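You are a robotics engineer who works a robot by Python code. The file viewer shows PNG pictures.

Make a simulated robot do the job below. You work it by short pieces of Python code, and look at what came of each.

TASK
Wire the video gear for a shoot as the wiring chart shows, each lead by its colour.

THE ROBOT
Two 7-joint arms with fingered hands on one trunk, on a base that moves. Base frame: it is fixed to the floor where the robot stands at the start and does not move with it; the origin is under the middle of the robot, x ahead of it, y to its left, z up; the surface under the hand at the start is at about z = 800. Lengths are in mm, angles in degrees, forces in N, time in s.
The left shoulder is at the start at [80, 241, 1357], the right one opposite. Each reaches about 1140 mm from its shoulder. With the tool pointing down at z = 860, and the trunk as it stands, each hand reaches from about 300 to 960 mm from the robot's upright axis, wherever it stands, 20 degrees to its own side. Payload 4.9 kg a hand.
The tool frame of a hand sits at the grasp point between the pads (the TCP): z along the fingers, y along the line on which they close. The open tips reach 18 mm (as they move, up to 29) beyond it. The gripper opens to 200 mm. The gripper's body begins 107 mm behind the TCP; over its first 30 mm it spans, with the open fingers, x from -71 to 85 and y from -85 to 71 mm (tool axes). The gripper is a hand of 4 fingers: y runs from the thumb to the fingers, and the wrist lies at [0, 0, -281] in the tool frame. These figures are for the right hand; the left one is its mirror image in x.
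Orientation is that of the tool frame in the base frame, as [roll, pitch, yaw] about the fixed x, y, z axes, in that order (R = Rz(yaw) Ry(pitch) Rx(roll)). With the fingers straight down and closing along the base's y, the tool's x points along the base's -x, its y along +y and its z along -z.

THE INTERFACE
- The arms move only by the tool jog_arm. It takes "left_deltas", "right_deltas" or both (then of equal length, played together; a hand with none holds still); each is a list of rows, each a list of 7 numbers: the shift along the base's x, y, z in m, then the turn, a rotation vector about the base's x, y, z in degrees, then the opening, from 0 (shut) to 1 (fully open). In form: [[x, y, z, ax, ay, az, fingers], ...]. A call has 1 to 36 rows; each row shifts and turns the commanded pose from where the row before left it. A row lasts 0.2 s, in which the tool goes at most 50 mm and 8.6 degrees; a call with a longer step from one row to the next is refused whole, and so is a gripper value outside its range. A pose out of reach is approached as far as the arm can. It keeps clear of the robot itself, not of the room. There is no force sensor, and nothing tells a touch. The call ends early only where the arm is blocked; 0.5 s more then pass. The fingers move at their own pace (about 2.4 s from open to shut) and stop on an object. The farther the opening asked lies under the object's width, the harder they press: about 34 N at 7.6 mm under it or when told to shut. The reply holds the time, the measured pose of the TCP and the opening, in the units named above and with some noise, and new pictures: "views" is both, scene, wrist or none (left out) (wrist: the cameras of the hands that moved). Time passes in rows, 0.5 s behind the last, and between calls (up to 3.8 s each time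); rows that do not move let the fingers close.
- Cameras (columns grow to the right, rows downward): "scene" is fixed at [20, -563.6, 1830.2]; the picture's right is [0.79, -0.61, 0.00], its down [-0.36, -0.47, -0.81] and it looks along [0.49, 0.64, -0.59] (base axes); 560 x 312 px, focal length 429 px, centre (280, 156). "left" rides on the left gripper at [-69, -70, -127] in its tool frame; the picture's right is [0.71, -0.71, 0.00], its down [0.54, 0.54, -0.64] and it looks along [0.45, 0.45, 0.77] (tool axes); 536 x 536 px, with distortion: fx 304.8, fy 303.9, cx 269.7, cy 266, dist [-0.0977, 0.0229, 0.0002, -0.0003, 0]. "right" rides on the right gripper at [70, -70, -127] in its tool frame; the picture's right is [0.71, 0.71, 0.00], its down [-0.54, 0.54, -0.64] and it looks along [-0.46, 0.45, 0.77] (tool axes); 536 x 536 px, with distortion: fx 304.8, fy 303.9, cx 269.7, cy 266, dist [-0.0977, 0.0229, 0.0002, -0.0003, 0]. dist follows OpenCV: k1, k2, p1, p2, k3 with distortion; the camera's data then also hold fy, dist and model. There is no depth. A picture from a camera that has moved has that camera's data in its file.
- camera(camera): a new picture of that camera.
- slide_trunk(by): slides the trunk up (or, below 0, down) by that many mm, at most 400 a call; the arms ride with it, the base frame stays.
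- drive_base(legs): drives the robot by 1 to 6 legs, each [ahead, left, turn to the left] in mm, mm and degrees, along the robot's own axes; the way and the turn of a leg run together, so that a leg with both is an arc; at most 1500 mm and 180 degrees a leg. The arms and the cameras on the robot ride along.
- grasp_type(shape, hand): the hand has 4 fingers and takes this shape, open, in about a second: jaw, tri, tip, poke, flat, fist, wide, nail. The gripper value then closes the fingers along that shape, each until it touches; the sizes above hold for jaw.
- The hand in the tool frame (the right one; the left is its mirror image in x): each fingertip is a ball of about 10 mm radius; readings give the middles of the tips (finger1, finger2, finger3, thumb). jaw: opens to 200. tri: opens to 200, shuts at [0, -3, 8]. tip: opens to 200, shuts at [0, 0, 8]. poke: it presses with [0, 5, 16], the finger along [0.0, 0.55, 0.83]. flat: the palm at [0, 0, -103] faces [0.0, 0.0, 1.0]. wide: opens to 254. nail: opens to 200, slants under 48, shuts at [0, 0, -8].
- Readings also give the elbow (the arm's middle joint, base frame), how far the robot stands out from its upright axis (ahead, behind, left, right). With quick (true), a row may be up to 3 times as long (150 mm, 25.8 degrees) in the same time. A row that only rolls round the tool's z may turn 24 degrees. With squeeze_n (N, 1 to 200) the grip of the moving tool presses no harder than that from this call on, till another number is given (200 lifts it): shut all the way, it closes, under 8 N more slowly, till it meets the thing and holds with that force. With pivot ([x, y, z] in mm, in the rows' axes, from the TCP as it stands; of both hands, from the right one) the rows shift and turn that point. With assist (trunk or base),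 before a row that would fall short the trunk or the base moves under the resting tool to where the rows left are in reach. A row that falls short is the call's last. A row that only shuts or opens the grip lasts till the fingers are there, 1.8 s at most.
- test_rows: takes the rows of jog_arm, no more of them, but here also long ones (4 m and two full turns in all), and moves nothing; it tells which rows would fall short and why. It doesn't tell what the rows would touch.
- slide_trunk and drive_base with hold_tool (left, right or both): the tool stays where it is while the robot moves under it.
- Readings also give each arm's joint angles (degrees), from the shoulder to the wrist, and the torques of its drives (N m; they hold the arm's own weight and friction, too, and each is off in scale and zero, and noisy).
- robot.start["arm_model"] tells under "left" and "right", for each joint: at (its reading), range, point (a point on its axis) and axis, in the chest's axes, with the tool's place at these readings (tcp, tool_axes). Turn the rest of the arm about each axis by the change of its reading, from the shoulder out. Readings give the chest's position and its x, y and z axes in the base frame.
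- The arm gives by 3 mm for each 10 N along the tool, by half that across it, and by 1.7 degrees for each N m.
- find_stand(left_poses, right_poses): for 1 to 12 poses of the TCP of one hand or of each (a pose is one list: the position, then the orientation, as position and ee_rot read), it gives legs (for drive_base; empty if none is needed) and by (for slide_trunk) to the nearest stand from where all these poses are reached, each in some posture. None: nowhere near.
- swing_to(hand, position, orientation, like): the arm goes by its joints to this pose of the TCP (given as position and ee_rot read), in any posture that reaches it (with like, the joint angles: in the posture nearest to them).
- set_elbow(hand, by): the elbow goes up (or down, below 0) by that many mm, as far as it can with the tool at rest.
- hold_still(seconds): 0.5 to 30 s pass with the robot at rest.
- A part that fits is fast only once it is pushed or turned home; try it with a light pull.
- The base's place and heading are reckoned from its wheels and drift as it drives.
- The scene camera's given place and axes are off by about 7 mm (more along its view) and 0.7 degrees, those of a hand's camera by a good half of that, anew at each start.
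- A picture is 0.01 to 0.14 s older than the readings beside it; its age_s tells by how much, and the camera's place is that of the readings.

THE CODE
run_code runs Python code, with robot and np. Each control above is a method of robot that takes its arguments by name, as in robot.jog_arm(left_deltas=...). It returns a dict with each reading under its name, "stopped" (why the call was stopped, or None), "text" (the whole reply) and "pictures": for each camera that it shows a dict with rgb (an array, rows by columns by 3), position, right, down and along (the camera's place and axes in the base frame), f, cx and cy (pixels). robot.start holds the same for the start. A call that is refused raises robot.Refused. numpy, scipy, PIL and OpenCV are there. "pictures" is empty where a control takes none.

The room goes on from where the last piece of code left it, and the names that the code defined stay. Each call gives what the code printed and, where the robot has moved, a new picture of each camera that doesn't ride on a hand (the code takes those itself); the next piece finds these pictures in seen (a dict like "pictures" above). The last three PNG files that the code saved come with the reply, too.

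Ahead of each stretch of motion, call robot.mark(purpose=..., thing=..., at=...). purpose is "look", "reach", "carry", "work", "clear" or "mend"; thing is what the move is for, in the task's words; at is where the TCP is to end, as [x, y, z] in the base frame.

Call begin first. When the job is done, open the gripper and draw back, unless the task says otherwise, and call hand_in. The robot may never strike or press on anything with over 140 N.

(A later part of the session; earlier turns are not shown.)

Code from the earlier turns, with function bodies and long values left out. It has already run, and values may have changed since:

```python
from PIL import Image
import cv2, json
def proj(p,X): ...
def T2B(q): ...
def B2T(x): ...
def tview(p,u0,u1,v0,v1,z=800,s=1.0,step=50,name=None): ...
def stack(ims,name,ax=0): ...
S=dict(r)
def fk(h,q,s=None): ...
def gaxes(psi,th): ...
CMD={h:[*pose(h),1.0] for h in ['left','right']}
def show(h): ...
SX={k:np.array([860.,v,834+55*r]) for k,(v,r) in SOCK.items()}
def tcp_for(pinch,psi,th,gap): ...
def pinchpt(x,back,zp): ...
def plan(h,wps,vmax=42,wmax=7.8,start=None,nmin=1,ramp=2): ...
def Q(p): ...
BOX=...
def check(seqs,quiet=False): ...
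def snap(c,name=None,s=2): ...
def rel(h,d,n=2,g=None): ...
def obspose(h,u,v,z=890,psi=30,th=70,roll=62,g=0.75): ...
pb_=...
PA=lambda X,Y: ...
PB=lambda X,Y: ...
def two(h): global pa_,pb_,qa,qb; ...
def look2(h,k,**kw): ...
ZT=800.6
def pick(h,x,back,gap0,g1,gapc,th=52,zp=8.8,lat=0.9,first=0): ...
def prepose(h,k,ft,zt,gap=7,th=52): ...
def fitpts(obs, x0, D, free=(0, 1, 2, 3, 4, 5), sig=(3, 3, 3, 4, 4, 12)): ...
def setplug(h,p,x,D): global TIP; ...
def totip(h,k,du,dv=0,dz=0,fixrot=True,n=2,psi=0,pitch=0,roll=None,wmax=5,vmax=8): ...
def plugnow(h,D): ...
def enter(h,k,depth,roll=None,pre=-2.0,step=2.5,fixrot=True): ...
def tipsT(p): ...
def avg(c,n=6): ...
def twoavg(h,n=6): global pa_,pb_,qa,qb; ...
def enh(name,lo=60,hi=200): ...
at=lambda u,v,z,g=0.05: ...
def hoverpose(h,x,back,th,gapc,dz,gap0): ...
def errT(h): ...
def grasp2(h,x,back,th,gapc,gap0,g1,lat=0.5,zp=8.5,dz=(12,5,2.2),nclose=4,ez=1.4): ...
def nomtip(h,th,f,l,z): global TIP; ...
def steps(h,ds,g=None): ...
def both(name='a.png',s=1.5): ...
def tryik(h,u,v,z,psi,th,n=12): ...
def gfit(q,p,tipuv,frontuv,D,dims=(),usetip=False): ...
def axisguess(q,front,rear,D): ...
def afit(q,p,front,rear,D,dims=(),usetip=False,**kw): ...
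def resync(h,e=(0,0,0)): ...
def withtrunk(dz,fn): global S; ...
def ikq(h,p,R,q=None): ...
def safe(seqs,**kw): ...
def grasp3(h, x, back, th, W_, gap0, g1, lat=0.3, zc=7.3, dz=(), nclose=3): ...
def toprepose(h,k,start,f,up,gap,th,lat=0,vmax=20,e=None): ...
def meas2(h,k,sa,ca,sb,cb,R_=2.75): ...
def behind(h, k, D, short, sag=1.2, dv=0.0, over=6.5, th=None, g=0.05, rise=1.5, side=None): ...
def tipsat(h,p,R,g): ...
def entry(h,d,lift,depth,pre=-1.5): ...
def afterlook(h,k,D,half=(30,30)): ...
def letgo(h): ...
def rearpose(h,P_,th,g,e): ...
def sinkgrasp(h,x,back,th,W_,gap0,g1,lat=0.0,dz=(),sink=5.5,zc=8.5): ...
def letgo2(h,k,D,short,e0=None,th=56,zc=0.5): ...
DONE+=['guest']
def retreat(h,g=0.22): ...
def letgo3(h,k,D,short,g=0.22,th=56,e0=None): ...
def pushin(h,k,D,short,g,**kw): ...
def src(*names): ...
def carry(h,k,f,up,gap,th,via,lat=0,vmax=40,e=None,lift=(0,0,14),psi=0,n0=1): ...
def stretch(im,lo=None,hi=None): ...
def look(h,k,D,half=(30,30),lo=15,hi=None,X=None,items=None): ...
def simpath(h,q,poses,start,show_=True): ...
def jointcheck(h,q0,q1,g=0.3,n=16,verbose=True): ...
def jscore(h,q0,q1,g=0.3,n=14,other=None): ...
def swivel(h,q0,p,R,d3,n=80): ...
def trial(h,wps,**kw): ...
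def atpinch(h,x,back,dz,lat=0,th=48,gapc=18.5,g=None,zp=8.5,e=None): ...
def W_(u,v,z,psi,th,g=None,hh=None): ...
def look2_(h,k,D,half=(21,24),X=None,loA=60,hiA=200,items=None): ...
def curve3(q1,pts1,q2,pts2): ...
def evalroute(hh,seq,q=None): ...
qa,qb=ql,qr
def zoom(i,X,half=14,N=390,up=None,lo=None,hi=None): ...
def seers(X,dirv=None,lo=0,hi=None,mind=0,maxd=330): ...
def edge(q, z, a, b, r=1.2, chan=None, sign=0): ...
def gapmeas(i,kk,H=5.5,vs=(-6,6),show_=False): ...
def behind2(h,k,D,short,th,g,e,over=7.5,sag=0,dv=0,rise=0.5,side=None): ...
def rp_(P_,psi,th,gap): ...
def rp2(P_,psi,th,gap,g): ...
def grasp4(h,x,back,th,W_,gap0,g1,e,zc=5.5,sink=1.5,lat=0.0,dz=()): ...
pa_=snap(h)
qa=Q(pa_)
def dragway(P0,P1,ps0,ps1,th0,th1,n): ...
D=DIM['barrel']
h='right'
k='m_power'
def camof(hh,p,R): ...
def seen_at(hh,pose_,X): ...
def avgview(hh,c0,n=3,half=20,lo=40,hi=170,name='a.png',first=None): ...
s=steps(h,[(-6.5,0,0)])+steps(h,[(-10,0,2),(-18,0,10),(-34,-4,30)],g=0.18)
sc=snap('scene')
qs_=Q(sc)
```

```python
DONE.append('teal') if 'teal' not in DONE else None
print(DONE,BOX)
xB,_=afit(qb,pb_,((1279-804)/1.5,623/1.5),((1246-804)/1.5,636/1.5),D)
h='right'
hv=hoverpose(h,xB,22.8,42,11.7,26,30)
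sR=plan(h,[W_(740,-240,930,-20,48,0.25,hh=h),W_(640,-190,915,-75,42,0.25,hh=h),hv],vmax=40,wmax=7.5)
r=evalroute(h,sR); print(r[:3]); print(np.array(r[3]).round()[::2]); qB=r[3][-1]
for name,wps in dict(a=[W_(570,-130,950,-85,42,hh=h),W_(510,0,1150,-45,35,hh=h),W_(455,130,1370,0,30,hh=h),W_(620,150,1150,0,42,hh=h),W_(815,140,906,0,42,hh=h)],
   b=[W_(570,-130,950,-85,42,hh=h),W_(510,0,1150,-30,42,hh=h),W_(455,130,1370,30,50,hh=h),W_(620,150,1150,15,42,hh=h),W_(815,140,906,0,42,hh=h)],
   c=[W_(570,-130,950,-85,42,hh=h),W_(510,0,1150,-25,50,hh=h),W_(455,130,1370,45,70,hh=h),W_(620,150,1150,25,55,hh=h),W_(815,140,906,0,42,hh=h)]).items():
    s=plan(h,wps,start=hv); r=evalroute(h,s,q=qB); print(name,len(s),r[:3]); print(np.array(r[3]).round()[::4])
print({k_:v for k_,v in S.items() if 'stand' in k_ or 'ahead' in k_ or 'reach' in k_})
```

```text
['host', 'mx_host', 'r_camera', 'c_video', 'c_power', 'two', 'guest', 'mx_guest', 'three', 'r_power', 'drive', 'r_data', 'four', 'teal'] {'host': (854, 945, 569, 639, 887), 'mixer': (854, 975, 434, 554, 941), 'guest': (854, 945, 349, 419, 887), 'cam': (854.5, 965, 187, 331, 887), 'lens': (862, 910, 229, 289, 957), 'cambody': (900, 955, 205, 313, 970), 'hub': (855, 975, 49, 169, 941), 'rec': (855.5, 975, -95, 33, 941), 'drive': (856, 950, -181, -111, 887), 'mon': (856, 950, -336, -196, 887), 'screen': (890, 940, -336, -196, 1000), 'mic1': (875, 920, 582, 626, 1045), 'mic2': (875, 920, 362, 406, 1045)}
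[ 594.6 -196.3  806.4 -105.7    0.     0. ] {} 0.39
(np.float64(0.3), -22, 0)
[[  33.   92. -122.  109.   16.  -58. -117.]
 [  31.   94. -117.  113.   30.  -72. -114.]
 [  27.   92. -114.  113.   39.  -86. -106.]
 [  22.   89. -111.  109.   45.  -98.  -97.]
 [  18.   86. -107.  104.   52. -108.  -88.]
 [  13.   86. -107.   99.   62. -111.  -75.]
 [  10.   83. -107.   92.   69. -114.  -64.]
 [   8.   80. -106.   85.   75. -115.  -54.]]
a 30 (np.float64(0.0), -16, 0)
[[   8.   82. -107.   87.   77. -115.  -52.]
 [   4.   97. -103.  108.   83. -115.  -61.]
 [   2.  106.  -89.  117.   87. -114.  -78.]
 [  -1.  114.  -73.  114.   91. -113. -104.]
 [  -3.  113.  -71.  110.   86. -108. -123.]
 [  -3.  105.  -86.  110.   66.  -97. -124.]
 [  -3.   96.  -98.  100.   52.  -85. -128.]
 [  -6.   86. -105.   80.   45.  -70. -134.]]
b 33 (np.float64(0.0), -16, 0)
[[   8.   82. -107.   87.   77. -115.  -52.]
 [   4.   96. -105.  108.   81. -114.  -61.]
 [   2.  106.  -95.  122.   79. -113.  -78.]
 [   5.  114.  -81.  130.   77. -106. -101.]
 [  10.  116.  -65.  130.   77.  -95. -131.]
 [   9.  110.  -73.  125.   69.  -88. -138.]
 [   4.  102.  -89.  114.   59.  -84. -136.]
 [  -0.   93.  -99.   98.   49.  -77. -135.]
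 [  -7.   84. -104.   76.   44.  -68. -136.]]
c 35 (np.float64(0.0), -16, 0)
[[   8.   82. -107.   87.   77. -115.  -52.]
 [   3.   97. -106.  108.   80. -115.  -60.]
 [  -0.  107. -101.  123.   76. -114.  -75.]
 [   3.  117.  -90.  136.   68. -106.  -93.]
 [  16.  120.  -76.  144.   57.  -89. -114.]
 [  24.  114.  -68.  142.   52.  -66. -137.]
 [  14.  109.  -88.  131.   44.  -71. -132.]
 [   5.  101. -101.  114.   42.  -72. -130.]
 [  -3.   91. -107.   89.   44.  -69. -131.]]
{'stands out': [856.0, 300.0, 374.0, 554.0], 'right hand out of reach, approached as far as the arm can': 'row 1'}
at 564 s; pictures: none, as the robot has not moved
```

```python
h='left'
hv=hoverpose(h,xB,22.8,42,11.7,26,30)
sL=plan(h,[W_(690,-100,935,-70,55,0.3,hh=h),W_(620,-155,890,-100,43,0.25,hh=h),hv],vmax=40,wmax=7.5)
r=evalroute(h,sL); print(r[:3]); print(np.array(r[3]).round()[::2]); qB=r[3][-1]
for name,wps in dict(a=[W_(570,-130,950,-95,48,hh=h),W_(520,-10,1150,-80,65,hh=h),W_(470,80,1370,-70,88,hh=h),W_(640,130,1150,-35,62,hh=h),W_(815,140,906,0,42,hh=h)],
   b=[W_(570,-130,950,-95,48,hh=h),W_(530,-30,1150,-75,70,hh=h),W_(490,50,1380,-55,100,hh=h),W_(650,120,1150,-30,68,hh=h),W_(815,140,906,0,42,hh=h)],
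   c=[W_(570,-130,950,-95,48,hh=h),W_(520,-10,1150,-80,55,hh=h),W_(470,80,1370,-65,65,hh=h),W_(640,130,1150,-35,52,hh=h),W_(815,140,906,0,42,hh=h)]).items():
    s=plan(h,wps,start=hv); r=evalroute(h,s,q=qB); print(name,len(s),r[:3])
    for q in r[3][::4]: print(q.round(),B2T(fk(h,q)[2][3]).round(),B2T(fk(h,q)[2][5]).round())
```

```text
(np.float64(0.0), -17, 16)
[[ 57.  13. -66. 115.  40. -52. 156.]
 [ 59.  17. -69. 115.  47. -55. 144.]
 [ 59.  23. -72. 114.  52. -58. 134.]
 [ 57.  29. -74. 114.  56. -61. 126.]
 [ 55.  36. -75. 114.  59. -64. 118.]
 [ 51.  41. -77. 111.  66. -67. 110.]
 [ 45.  46. -78. 107.  74. -71. 101.]
 [ 39.  48. -79. 101.  77. -73.  93.]]
a 30 (np.float64(26.8), -7, 1)
[ 40.  47. -80. 103.  77. -73.  94.] [426. 359. 984.] [ 639.   15. 1074.]
[ 57.  44. -77. 127.  77. -75. 111.] [364. 429. 967.] [ 557.  128. 1177.]
[ 68.  43. -66. 142.  85. -75. 123.] [317. 474. 967.] [ 480.  236. 1264.]
[ 45.  35. -20. 146.  94. -89. 134.] [363. 381. 940.] [ 429.  318. 1345.]
[ 39.  37.  -6. 146.  89. -96. 140.] [385. 366. 950.] [ 413.  350. 1364.]
[  36.   27.  -14.  146.   56. -105.  134.] [336. 321. 902.] [ 440.  300. 1303.]
[  30.   17.  -23.  138.   21. -100.  134.] [284. 268. 867.] [ 498.  221. 1219.]
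[ 24.  19. -27. 117.   0. -91. 148.] [300. 250. 872.] [ 611.  149. 1127.]
b 29 (np.float64(60.0), -7, 2)
[ 41.  47. -80. 103.  77. -73.  94.] [426. 359. 984.] [ 639.   15. 1075.]
[ 58.  42. -77. 128.  75. -74. 112.] [354. 428. 958.] [ 549.  133. 1176.]
[ 70.  38. -67. 145.  77. -71. 127.] [295. 451. 938.] [ 453.  230. 1251.]
[ 31.  29.  -8. 145.  83. -84. 129.] [359. 310. 913.] [ 444.  301. 1318.]
[ 37.  29. -11. 145.  73. -86. 133.] [347. 333. 911.] [ 438.  321. 1316.]
[ 31.  20. -14. 145.  42. -97. 130.] [303. 283. 877.] [ 451.  270. 1264.]
[ 23.  14. -19. 135.  11. -94. 135.] [266. 244. 858.] [ 512.  194. 1188.]
[ 18.  19. -21. 113.  -3. -91. 148.] [304. 236. 873.] [ 627.  140. 1115.]
c 30 (np.float64(5.6), -7, 0)
[ 40.  47. -80. 103.  77. -73.  94.] [426. 359. 984.] [ 639.   15. 1074.]
[ 55.  46. -76. 127.  77. -77. 114.] [378. 430. 979.] [ 558.  120. 1188.]
[ 62.  52. -63. 141.  85. -80. 131.] [ 368.  488. 1018.] [ 483.  212. 1306.]
[ 65.  63. -42. 147.  98. -78. 150.] [ 378.  547. 1109.] [ 405.  280. 1425.]
[ 66.  64. -36. 147.  93. -85. 159.] [ 373.  556. 1120.] [ 387.  303. 1448.]
[  59.   45.  -44.  146.   62. -102.  155.] [364. 460. 990.] [ 439.  269. 1350.]
[ 58.  35. -59. 136.  32. -98. 154.] [326. 405. 927.] [ 515.  212. 1242.]
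[ 51.  32. -63. 117.  11. -91. 165.] [331. 361. 911.] [ 613.  148. 1129.]
at 564 s; pictures: none, as the robot has not moved
```

```python
for name,wps in dict(a=[W_(580,-130,950,-100,48,hh=h),W_(555,-30,1150,-95,62,hh=h),W_(530,70,1385,-90,82,hh=h),W_(680,120,1180,-50,62,hh=h),W_(780,140,980,-10,46,hh=h),W_(815,140,906,0,42,hh=h)],
   b=[W_(580,-130,950,-100,46,hh=h),W_(555,-30,1150,-95,55,hh=h),W_(530,70,1385,-90,68,hh=h),W_(680,120,1180,-50,55,hh=h),W_(780,140,980,-10,46,hh=h),W_(815,140,906,0,42,hh=h)]).items():
    s=plan(h,wps,start=hv); r=evalroute(h,s,q=qB); print(name,len(s),r[:3])
    for q in r[3][::3]: print(q.round(),B2T(fk(h,q)[2][3]).round(),B2T(fk(h,q)[2][5]).round())
for hh,o in(('right',obspose('right',778,-25,935)),('right',obspose('right',770,-40,950))):
    print(tipsat(hh,*o),seen_at(hh,o,SX['one']))
```

```text
a 29 (np.float64(0.1), -8, 0)
[ 40.  48. -80. 103.  78. -73.  93.] [429. 358. 987.] [ 644.   15. 1075.]
[ 50.  47. -75. 117.  83. -77. 101.] [401. 411. 988.] [ 611.   97. 1160.]
[ 56.  49. -67. 124.  93. -78. 106.] [ 387.  449. 1002.] [ 589.  177. 1240.]
[ 59.  52. -56. 128. 105. -77. 111.] [ 382.  480. 1024.] [ 567.  250. 1315.]
[ 61.  56. -45. 129. 115. -73. 116.] [ 383.  505. 1053.] [ 544.  314. 1384.]
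[ 65.  57. -42. 130. 113. -70. 122.] [ 363.  529. 1063.] [ 523.  352. 1402.]
[ 72.  54. -53. 133.  90. -71. 131.] [ 326.  541. 1041.] [ 515.  337. 1349.]
[ 72.  51. -65. 135.  62. -74. 146.] [ 317.  527. 1017.] [ 523.  289. 1287.]
[ 67.  47. -74. 130.  35. -83. 164.] [333. 482. 984.] [ 552.  215. 1214.]
[ 54.  36. -69. 116.  13. -89. 170.] [342. 388. 929.] [ 615.  149. 1130.]
b 29 (np.float64(0.1), -8, 0)
[ 40.  48. -80. 103.  78. -74.  93.] [430. 357. 988.] [ 644.   13. 1076.]
[ 49.  49. -75. 117.  82. -78. 103.] [412. 410. 998.] [ 610.   88. 1169.]
[ 54.  53. -67. 125.  92. -80. 110.] [ 408.  450. 1025.] [ 588.  160. 1261.]
[ 57.  58. -55. 128. 103. -81. 116.] [ 411.  486. 1064.] [ 566.  229. 1351.]
[ 58.  64. -44. 127. 114. -80. 121.] [ 414.  516. 1113.] [ 544.  293. 1437.]
[ 62.  66. -41. 127. 113. -78. 126.] [ 395.  542. 1129.] [ 526.  333. 1463.]
[ 68.  62. -51. 131.  92. -77. 135.] [ 357.  553. 1092.] [ 524.  320. 1392.]
[ 70.  57. -64. 133.  65. -78. 149.] [ 341.  540. 1055.] [ 533.  279. 1314.]
[ 67.  51. -75. 129.  37. -83. 166.] [ 345.  496. 1006.] [ 557.  213. 1222.]
[ 55.  38. -71. 116.  15. -89. 172.] [346. 400. 937.] [ 615.  149. 1130.]
[[ 818.  -96.  909.]
 [ 748.  -14.  856.]
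 [ 751.   53.  956.]
 [ 821.  -29. 1009.]] (array([ 732., -152., 1022.]), array([215., 231.]), 343)
[[ 810. -111.  924.]
 [ 740.  -29.  871.]
 [ 743.   38.  971.]
 [ 813.  -44. 1024.]] (array([ 724., -167., 1037.]), array([221., 231.]), 365)
at 564 s; pictures: none, as the robot has not moved
```

```python
oR=obspose('right',745,-385,960,psi=30,th=66,roll=45,g=0.7)
sR=plan('right',[W_(770,-275,930,8,58,0.5,hh='right'),oR],vmax=34)
sL2=[CMD['left']]*1+sL
n=max(len(sR),len(sL2)); check({'right':sR+[sR[-1]]*(n-len(sR)),'left':sL2+[sL2[-1]]*(n-len(sL2))})
print(seen_at('right',oR,[700,0,805]),seen_at('right',oR,[830,-160,805]),seen_at('right',oR,[595,-190,805]))
robot.mark(purpose='reach',thing='black plug for the power hub ONE socket',at=[float(a) for a in hv[0]])
r=safe({'right':sR,'left':sL2},squeeze_n=20); show('right'); show('left')
two(h); both()
```

```text
check 17 rows ikerr 0.2 {'wall': (207.6, ('left', 'elbow', 11)), 'back': (164.0, ('left', 'tip', 0)), 'table': (18.4, ('left', 'tip', 16)), 'dev': (24.5, ('left', 'rec', 'tip', 0)), 'arms': (64.0, ('tip', 'prox', 0))} {'right': [66.0, 88.0, -115.0, 105.0, 8.0, -1.0, -107.0], 'left': [38.0, 48.0, -80.0, 100.0, 78.0, -73.0, 91.0]}
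(array([ 704., -489., 1076.]), array([155., 324.]), 562) (array([ 704., -489., 1076.]), array([228., 240.]), 446) (array([ 704., -489., 1076.]), array([218., 421.]), 419)
17 rows {}
right T [ 743.6 -385.6  960.3] err [-1.4 -0.6  0.3] rerr [ 0.09  0.05 -0.2 ] gap 139.9 q [67.0, 87.6, -114.9, 106.3, 6.8, -2.1, -105.9] elbowT [ 178. -675. 1244.] t 567.8 stop None
left T [ 596.5 -183.3  852.6] err [-2.6 -2.8  0.9] rerr [ 0.05 -0.17  0.12] gap 49.1 q [38.6, 47.6, -80.4, 101.5, 76.6, -72.9, 92.1] elbowT [432. 352. 986.] t 567.8 stop None
right T [ 743.6 -385.6  960.3] err [-1.4 -0.6  0.3] rerr [ 0.09  0.05 -0.2 ] gap 139.9 q [67.0, 87.6, -114.9, 106.3, 6.8, -2.1, -105.9] elbowT [ 178. -675. 1244.] t 567.8 stop None
left T [ 596.5 -183.3  852.6] err [-2.6 -2.8  0.9] rerr [ 0.05 -0.17  0.12] gap 49.1 q [38.6, 47.6, -80.4, 101.5, 76.6, -72.9, 92.1] elbowT [432. 352. 986.] t 567.8 stop None
at 568 s; pictures: scene, a.png
```

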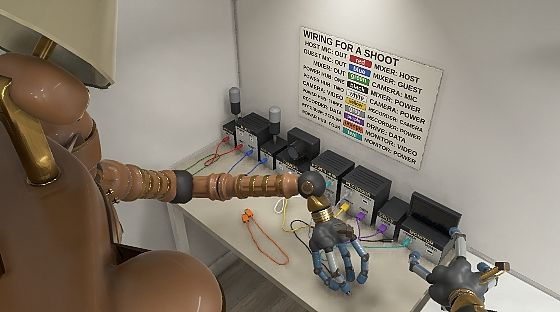

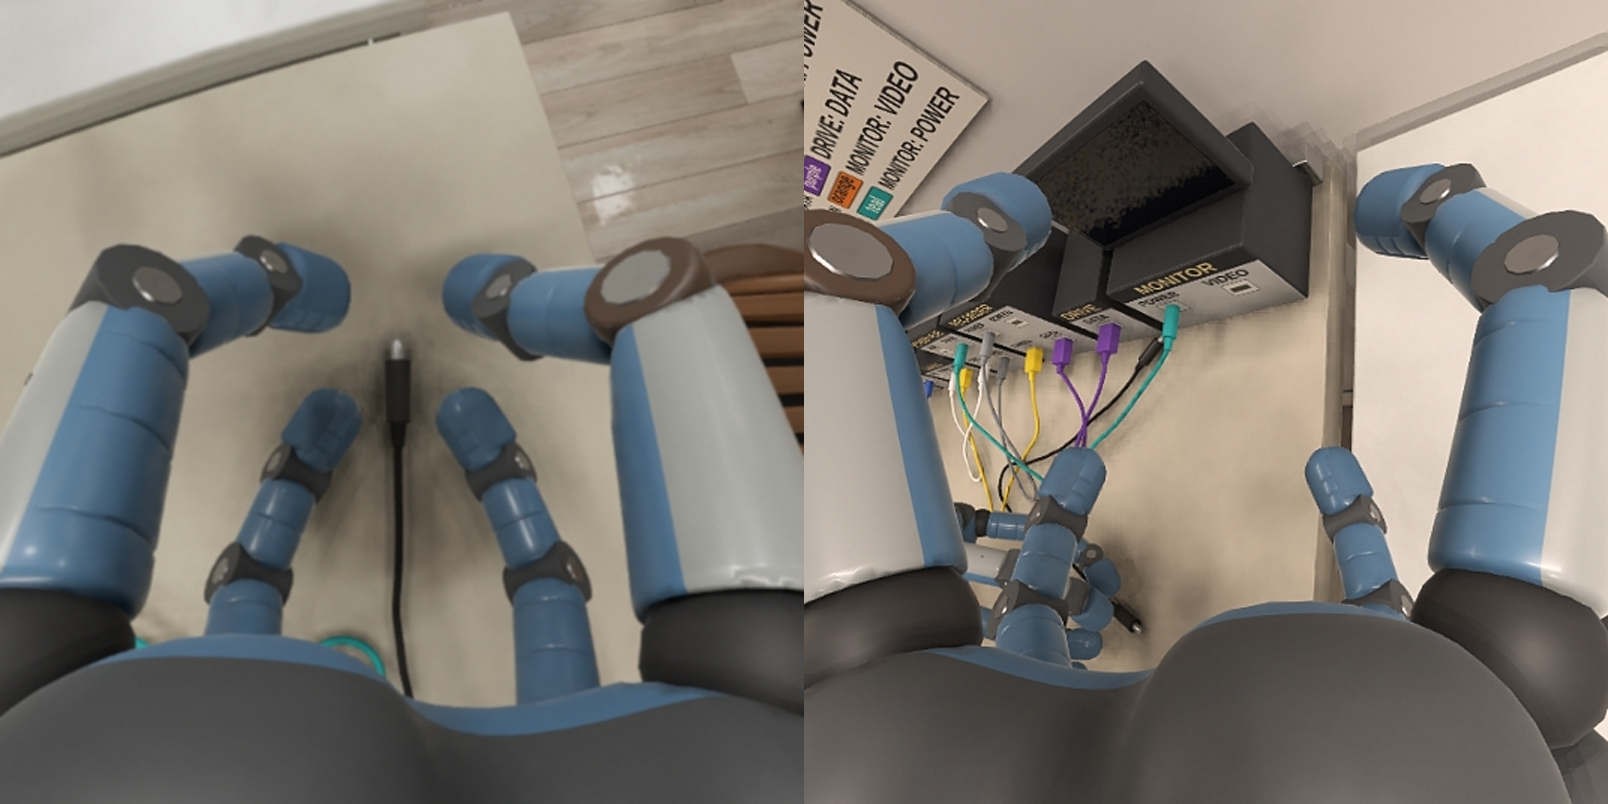

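```python
x,_=afit(qa,pa_,(398/1.5,359/1.5),(399/1.5,422/1.5),D)
assert abs(x[0]-595)<5 and abs(x[1]+196)<6 and abs(x[3]+105)<5
e=np.array([-1.2,-1.2,1.0])
sg=grasp4(h,x,22.8,42,11.7,17,0.035,e=e,dz=(15,8,3))
r=safe({h:sg[:4]},squeeze_n=20); show(h)
two(h); x2,_=afit(qa,pa_,proj(qa,T2B(x[:3])),proj(qa,T2B(x[:3])-27*gaxes(x[3],0)[0]),D)
def relgrasp(p,x,back,th,W_,zc):
    want=B2T(tcp_for(pinchpt(x,back,ZT+zc),x[3],th,W_)); dd=want-B2T(p['tcp']); f,l,_,_=gaxes(x[3],0)
    print('needed shift T',dd.round(1),'fwd %.1f left %.1f'%(T2B(dd)@f,T2B(dd)@l)); return dd
dd=relgrasp(pa_,x2,22.8,42,11.7,5.5)
print(tipsT(pa_).round(1))
Image.fromarray(cv2.resize(pa_['rgb'][150:380,150:400],None,fx=3.4,fy=3.4,interpolation=cv2.INTER_CUBIC)).save('a.png')
```

```text
[ 593.8 -194.1  806.4 -106.9    0.     0. ] {} 0.38
4 rows {'table': (-6.7, ('left', 'tip', 3))}
left T [ 597.7 -177.9  823.4] err [-2.  -0.7  1.1] rerr [ 0.08 -0.04  0.24] gap 32.0 q [39.3, 46.5, -82.1, 99.0, 76.9, -71.8, 88.2] elbowT [424. 345. 977.] t 569.1 stop None
left T [ 597.7 -177.9  823.4] err [-2.  -0.7  1.1] rerr [ 0.08 -0.04  0.24] gap 32.0 q [39.3, 46.5, -82.1, 99.0, 76.9, -71.8, 88.2] elbowT [424. 345. 977.] t 569.1 stop None
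[ 593.8 -194.1  806.4 -106.9    0.     0. ] {} 0.0
needed shift T [ 0.8 -0.5 -0.7] fwd 0.2 left 0.9
[[ 602.7 -182.2  828.8]
 [ 611.7 -176.5  815.9]
 [ 589.2 -171.1  817.9]
 [ 586.3 -183.   829.2]]
at 569 s; pictures: scene, a.png
```

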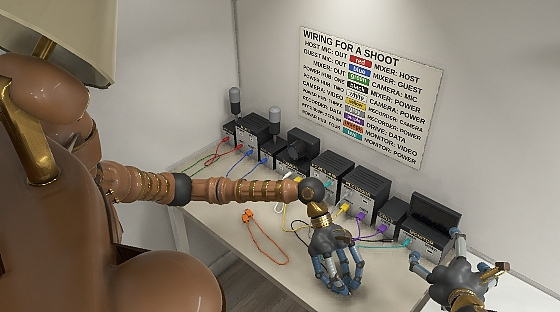

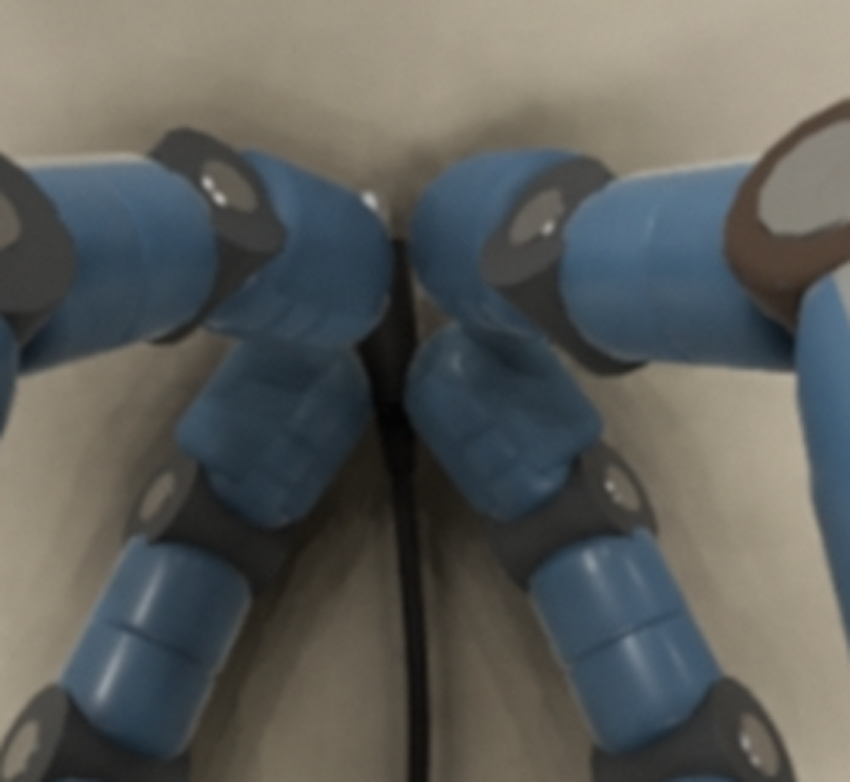

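```python
print(S['left_fingertips'])
s=steps(h,[(0,0,0),(0,0,0.1)],g=0.035)
r=safe({h:s},squeeze_n=20); show(h); print(S['left_fingertips'])
two(h); print(tipsT(pa_).round(1))
stack([cv2.resize(pa_['rgb'][150:380,150:400],None,fx=3.4,fy=3.4,interpolation=cv2.INTER_CUBIC),cv2.resize(pb_['rgb'][370:447,170:254],None,fx=782/77,fy=782/77,interpolation=cv2.INTER_CUBIC)],'a.png',1)
```

```text
[[-8.2, 0.3, -2.3], [-2.8, 15.5, 2.0], [11.9, -2.4, 1.4], [-0.3, -13.7, 1.1]]
2 rows {'table': (-0.7, ('left', 'tip', 0))}
left T [ 598.  -178.2  823.5] err [-1.8 -1.   1.1] rerr [ 0.05 -0.17  0.19] gap 17.1 q [39.3, 46.6, -82.1, 98.9, 76.9, -71.7, 88.2] elbowT [424. 345. 977.] t 574.6 stop None
left T [ 598.  -178.2  823.5] err [-1.8 -1.   1.1] rerr [ 0.05 -0.17  0.19] gap 17.1 q [39.3, 46.6, -82.1, 98.9, 76.9, -71.7, 88.2] elbowT [424. 345. 977.] t 574.6 stop None
[[-9.0, 0.1, 2.1], [-3.2, 13.0, 5.8], [12.8, -3.8, 4.7], [-0.7, -11.1, 3.8]]
[[ 602.4 -185.9  826.2]
 [ 609.4 -180.3  814.6]
 [ 587.2 -173.3  815.7]
 [ 588.4 -184.4  826.2]]
at 575 s; pictures: scene, a.png
```

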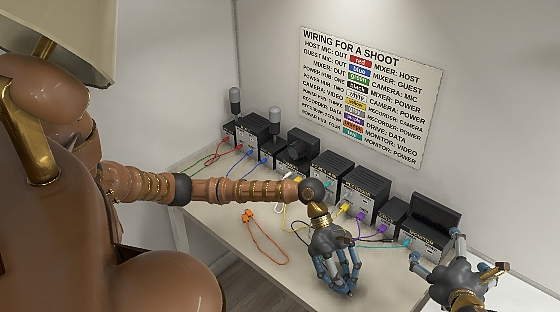

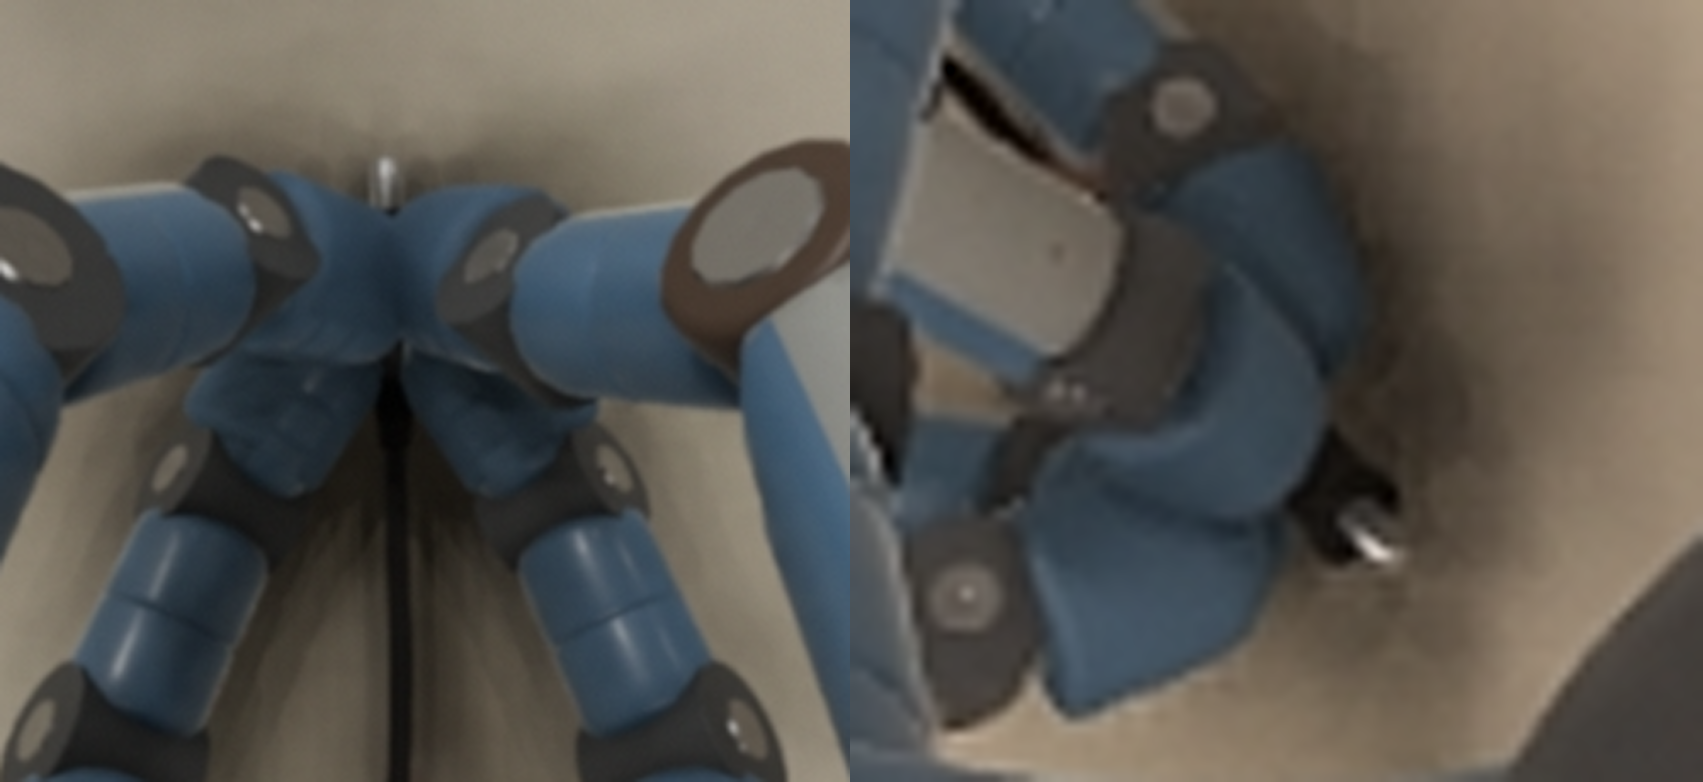

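```python
k='one'
s=rel(h,(0,2,12),n=1)
s+=plan(h,[W_(580,-130,950,-101,48),W_(555,-40,1150,-96,62),W_(540,20,1270,-92,72)],start=s[-1],vmax=36)
robot.mark(purpose='carry',thing='black plug to the power hub ONE socket, drawing its other end clear',at=[float(a) for a in T2B(SX[k]+[-35,0,11])])
r=safe({h:s},squeeze_n=20); show(h)
two(h); both()
sc=snap('scene'); qs_=Q(sc)
tview(qs_,480,900,-350,660,805,1.2,50,'c.png')
```

```text
16 rows {}
left T [ 539.7   20.9 1271.7] err [-0.3  0.9  1.7] rerr [0.21 0.1  0.42] gap 17.1 q [61.0, 54.2, -49.2, 130.7, 110.6, -74.5, 116.0] elbowT [ 381.  498. 1040.] t 578.8 stop None
left T [ 539.7   20.9 1271.7] err [-0.3  0.9  1.7] rerr [0.21 0.1  0.42] gap 17.1 q [61.0, 54.2, -49.2, 130.7, 110.6, -74.5, 116.0] elbowT [ 381.  498. 1040.] t 578.8 stop None
at 580 s; pictures: scene, a.png, c.png
```

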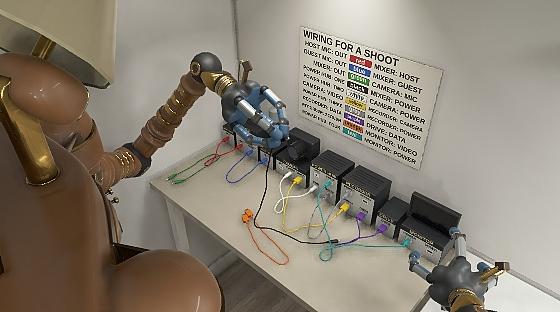

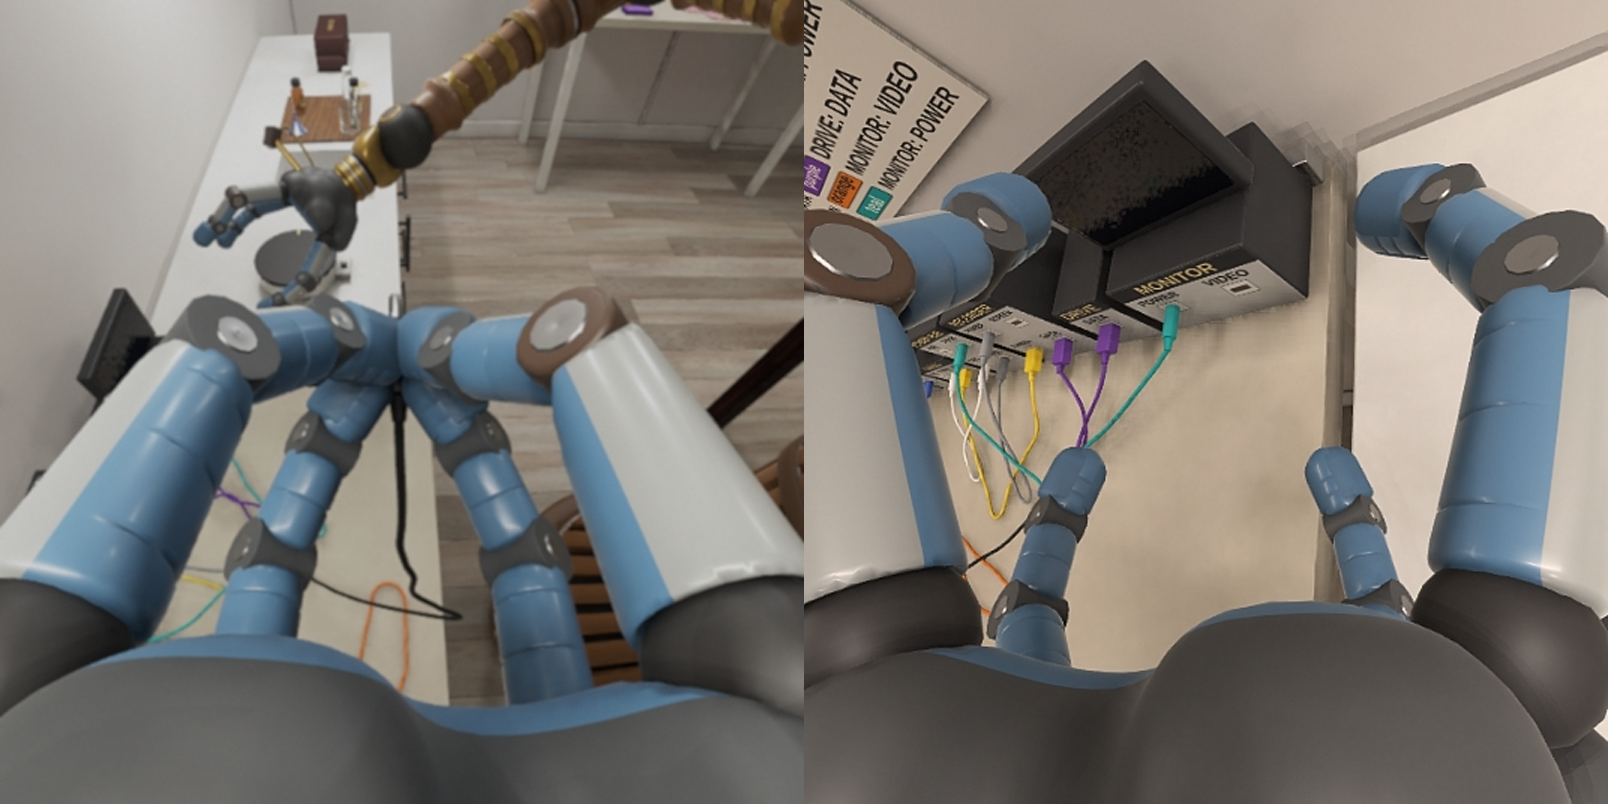

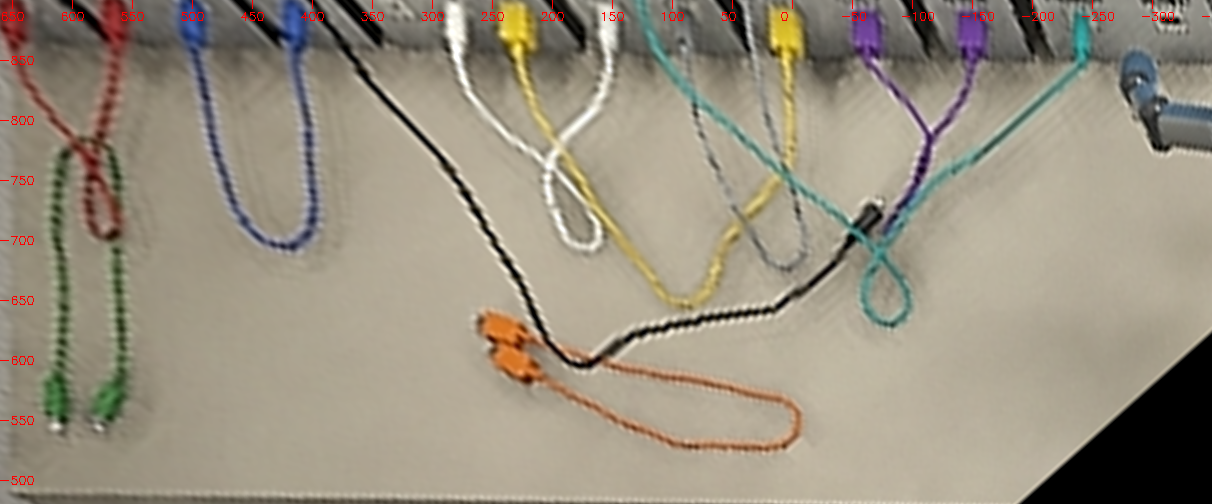

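```python
s=plan(h,[W_(525,55,1345,-90,78)],vmax=25)
r=safe({h:s},squeeze_n=20); show(h)
two(h); both()
sc=snap('scene'); qs_=Q(sc)
tview(qs_,480,900,-350,660,805,1.2,50,'c.png')
```

```text
5 rows {}
left T [ 524.1   56.7 1348.8] err [-0.9  1.7  3.8] rerr [ 0.32 -0.11  0.27] gap 17.1 q [62.5, 57.5, -41.4, 131.2, 117.6, -71.7, 120.0] elbowT [ 380.  518. 1067.] t 583.4 stop None
left T [ 524.1   56.7 1348.8] err [-0.9  1.7  3.8] rerr [ 0.32 -0.11  0.27] gap 17.1 q [62.5, 57.5, -41.4, 131.2, 117.6, -71.7, 120.0] elbowT [ 380.  518. 1067.] t 583.4 stop None
at 585 s; pictures: scene, a.png, c.png
```

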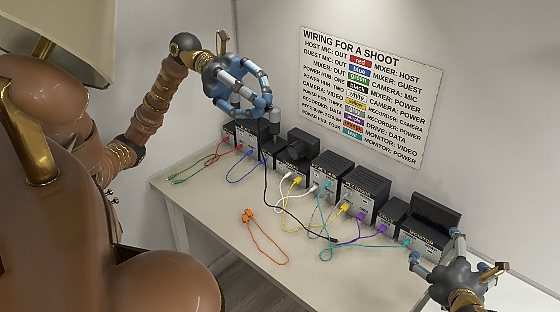

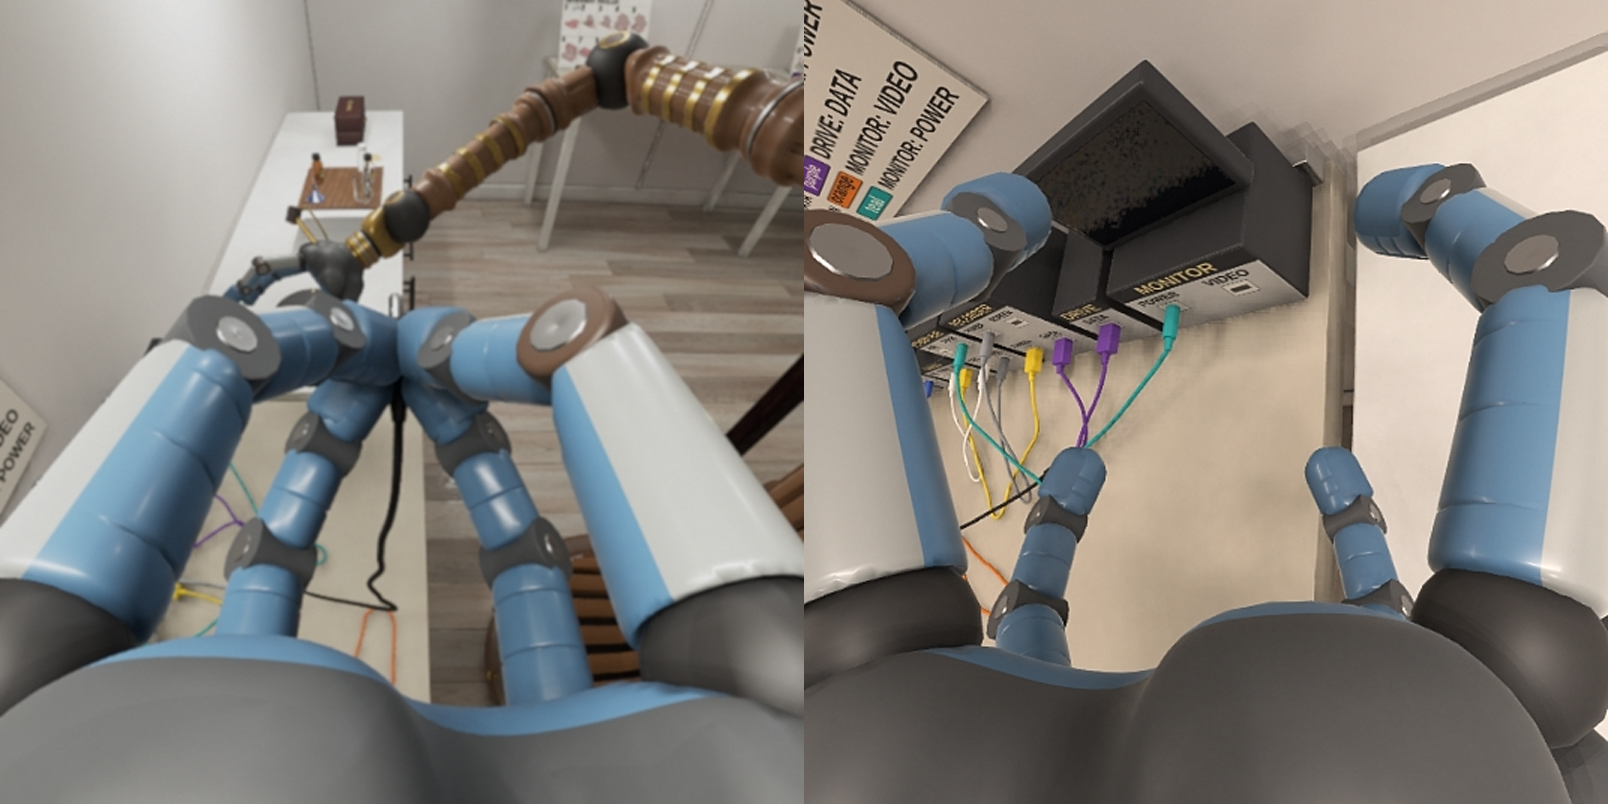

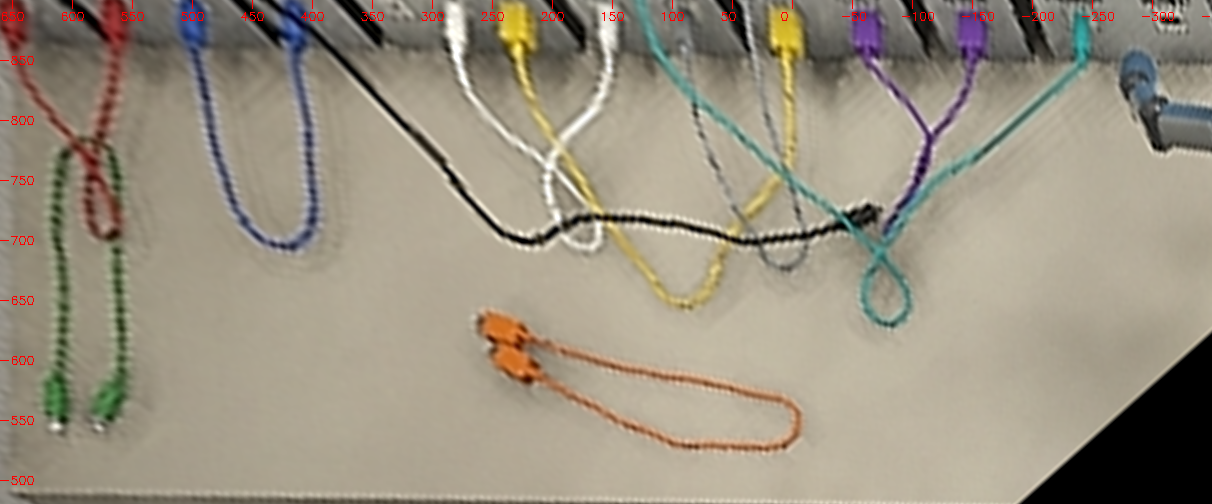

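```python
s=plan(h,[W_(452,95,1362,-90,80)],vmax=22)
r=evalroute(h,s); print(r[:3],r[3][-1].round(),B2T(fk(h,r[3][-1])[2][3]).round()); check({h:s})
r=safe({h:s},squeeze_n=20); show(h)
two(h); both()
sc=snap('scene'); qs_=Q(sc)
tview(qs_,480,900,-350,660,805,1.2,50,'c.png')
```

```text
(np.float64(0.2), 523, 9) [ 68.  55. -37. 138. 124. -72. 123.] [ 338.  539. 1049.]
check 5 rows ikerr 0.2 {'wall': (61.8, ('left', 'elbow', 4)), 'back': (422.4, ('left', 'palm', 0)), 'table': (490.9, ('left', 'fore', 0)), 'dev': (423.2, ('left', 'mic2', 'fore', 0)), 'arms': (523.2, ('tip', 'pip', 0))} {'left': [68.0, 55.0, -37.0, 138.0, 124.0, -72.0, 123.0]}
5 rows {}
left T [ 452.7   95.8 1364.1] err [0.7 0.8 2.1] rerr [0.2  0.31 0.29] gap 17.1 q [69.1, 54.8, -36.3, 138.7, 124.9, -72.3, 124.3] elbowT [ 336.  543. 1053.] t 588.1 stop None
left T [ 452.7   95.8 1364.1] err [0.7 0.8 2.1] rerr [0.2  0.31 0.29] gap 17.1 q [69.1, 54.8, -36.3, 138.7, 124.9, -72.3, 124.3] elbowT [ 336.  543. 1053.] t 588.1 stop None
at 589 s; pictures: scene, a.png, c.png
```

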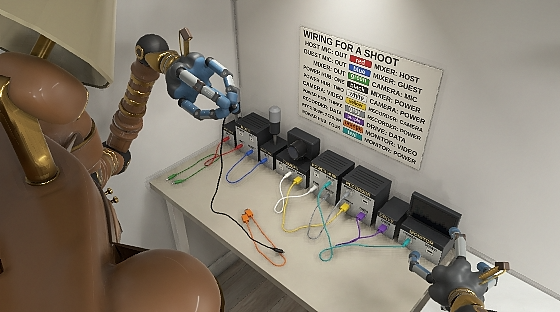

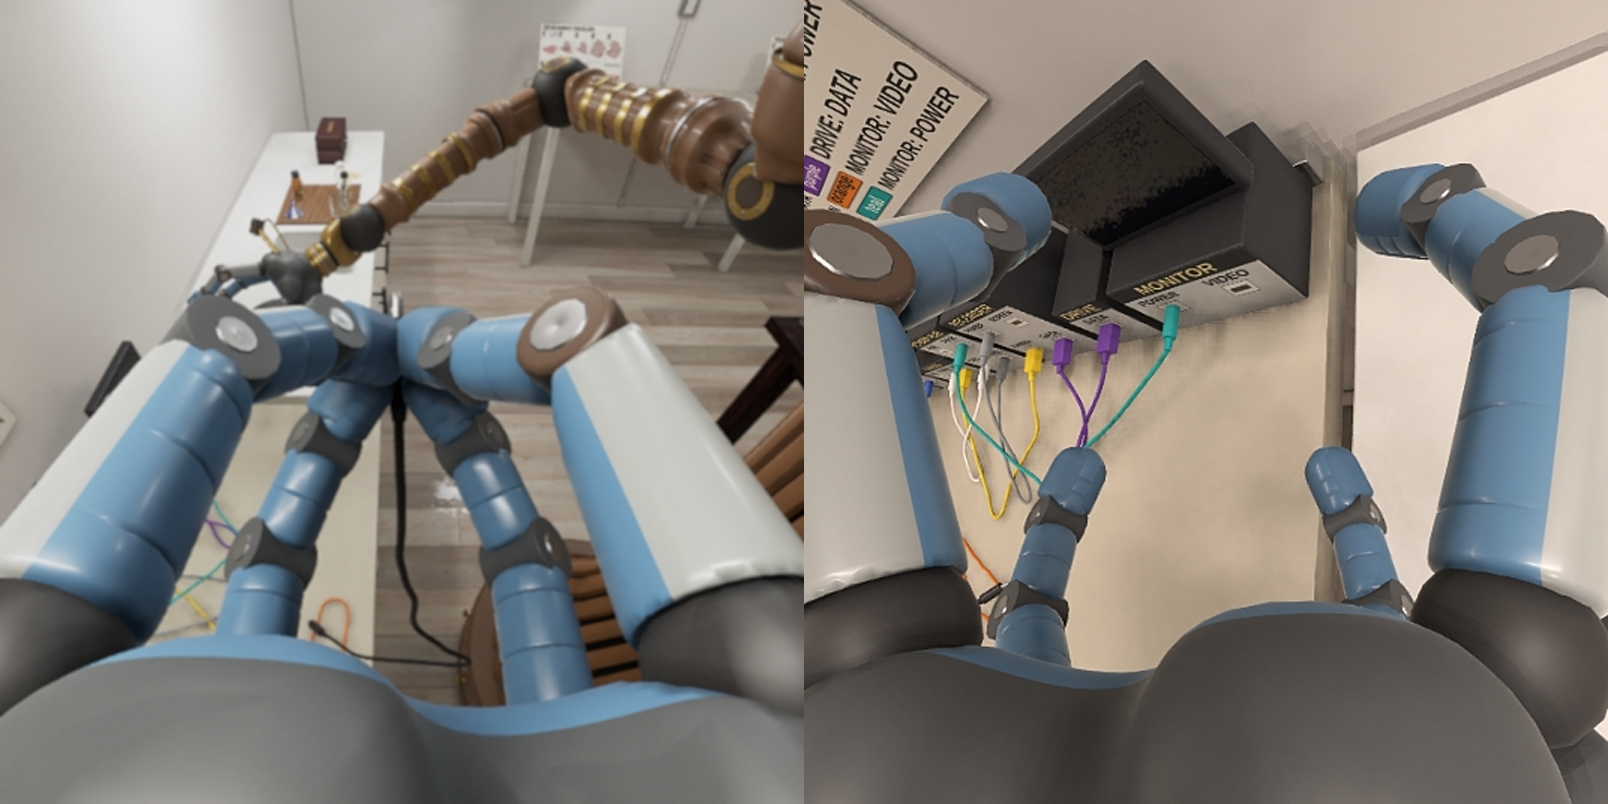

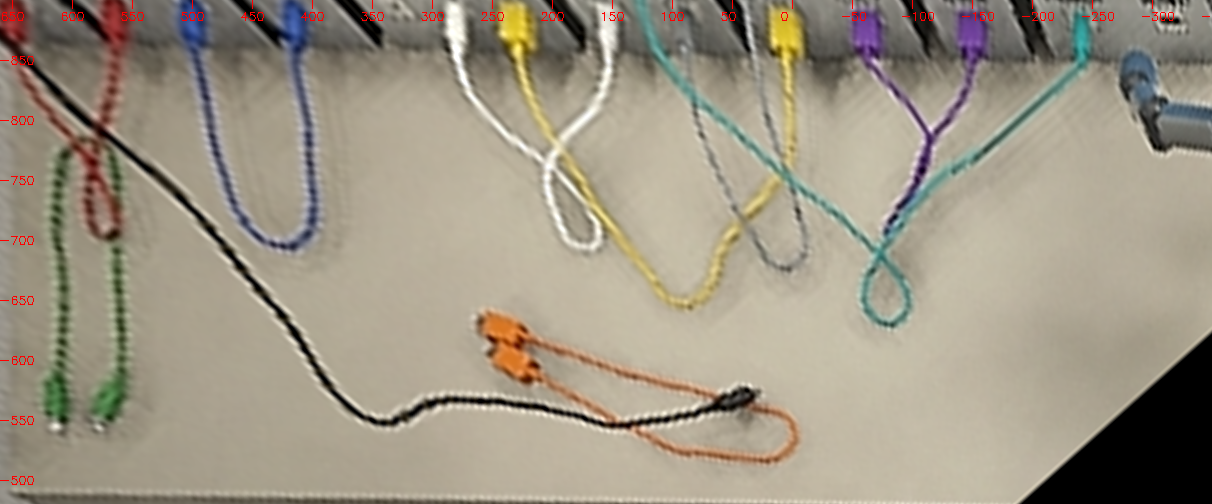

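```python
s=plan(h,[W_(505,65,1430,-90,84),W_(535,0,1462,-90,86),W_(570,-170,1462,-90,86)],vmax=24)
r=evalroute(h,s); print(r[:3],r[3][-1].round(),B2T(fk(h,r[3][-1])[2][3]).round()); check({h:s})
r=safe({h:s},squeeze_n=20); show(h)
two(h); both()
sc=snap('scene'); qs_=Q(sc)
tview(qs_,480,900,-350,660,805,1.2,50,'c.png')
```

```text
(np.float64(0.2), 444, 10) [ 38.  75. -49. 119. 100. -47. 133.] [ 520.  407. 1196.]
check 16 rows ikerr 0.2 {'wall': (62.7, ('left', 'elbow', 0)), 'back': (368.2, ('left', 'palm', 15)), 'table': (298.0, ('left', 'elbow', 10)), 'dev': (321.2, ('left', 'mic2', 'elbow', 15)), 'arms': (443.9, ('tip', 'palm', 15))} {'left': [38.0, 75.0, -49.0, 119.0, 100.0, -47.0, 133.0]}
16 rows {}
left T [ 571.  -170.  1464.5] err [1.  0.  2.5] rerr [0.18 0.05 0.27] gap 17.1 q [39.0, 76.3, -48.6, 120.3, 99.6, -46.5, 134.6] elbowT [ 520.  412. 1204.] t 595.6 stop None
left T [ 571.  -170.  1464.5] err [1.  0.  2.5] rerr [0.18 0.05 0.27] gap 17.1 q [39.0, 76.3, -48.6, 120.3, 99.6, -46.5, 134.6] elbowT [ 520.  412. 1204.] t 595.6 stop None
at 597 s; pictures: scene, a.png, c.png
```

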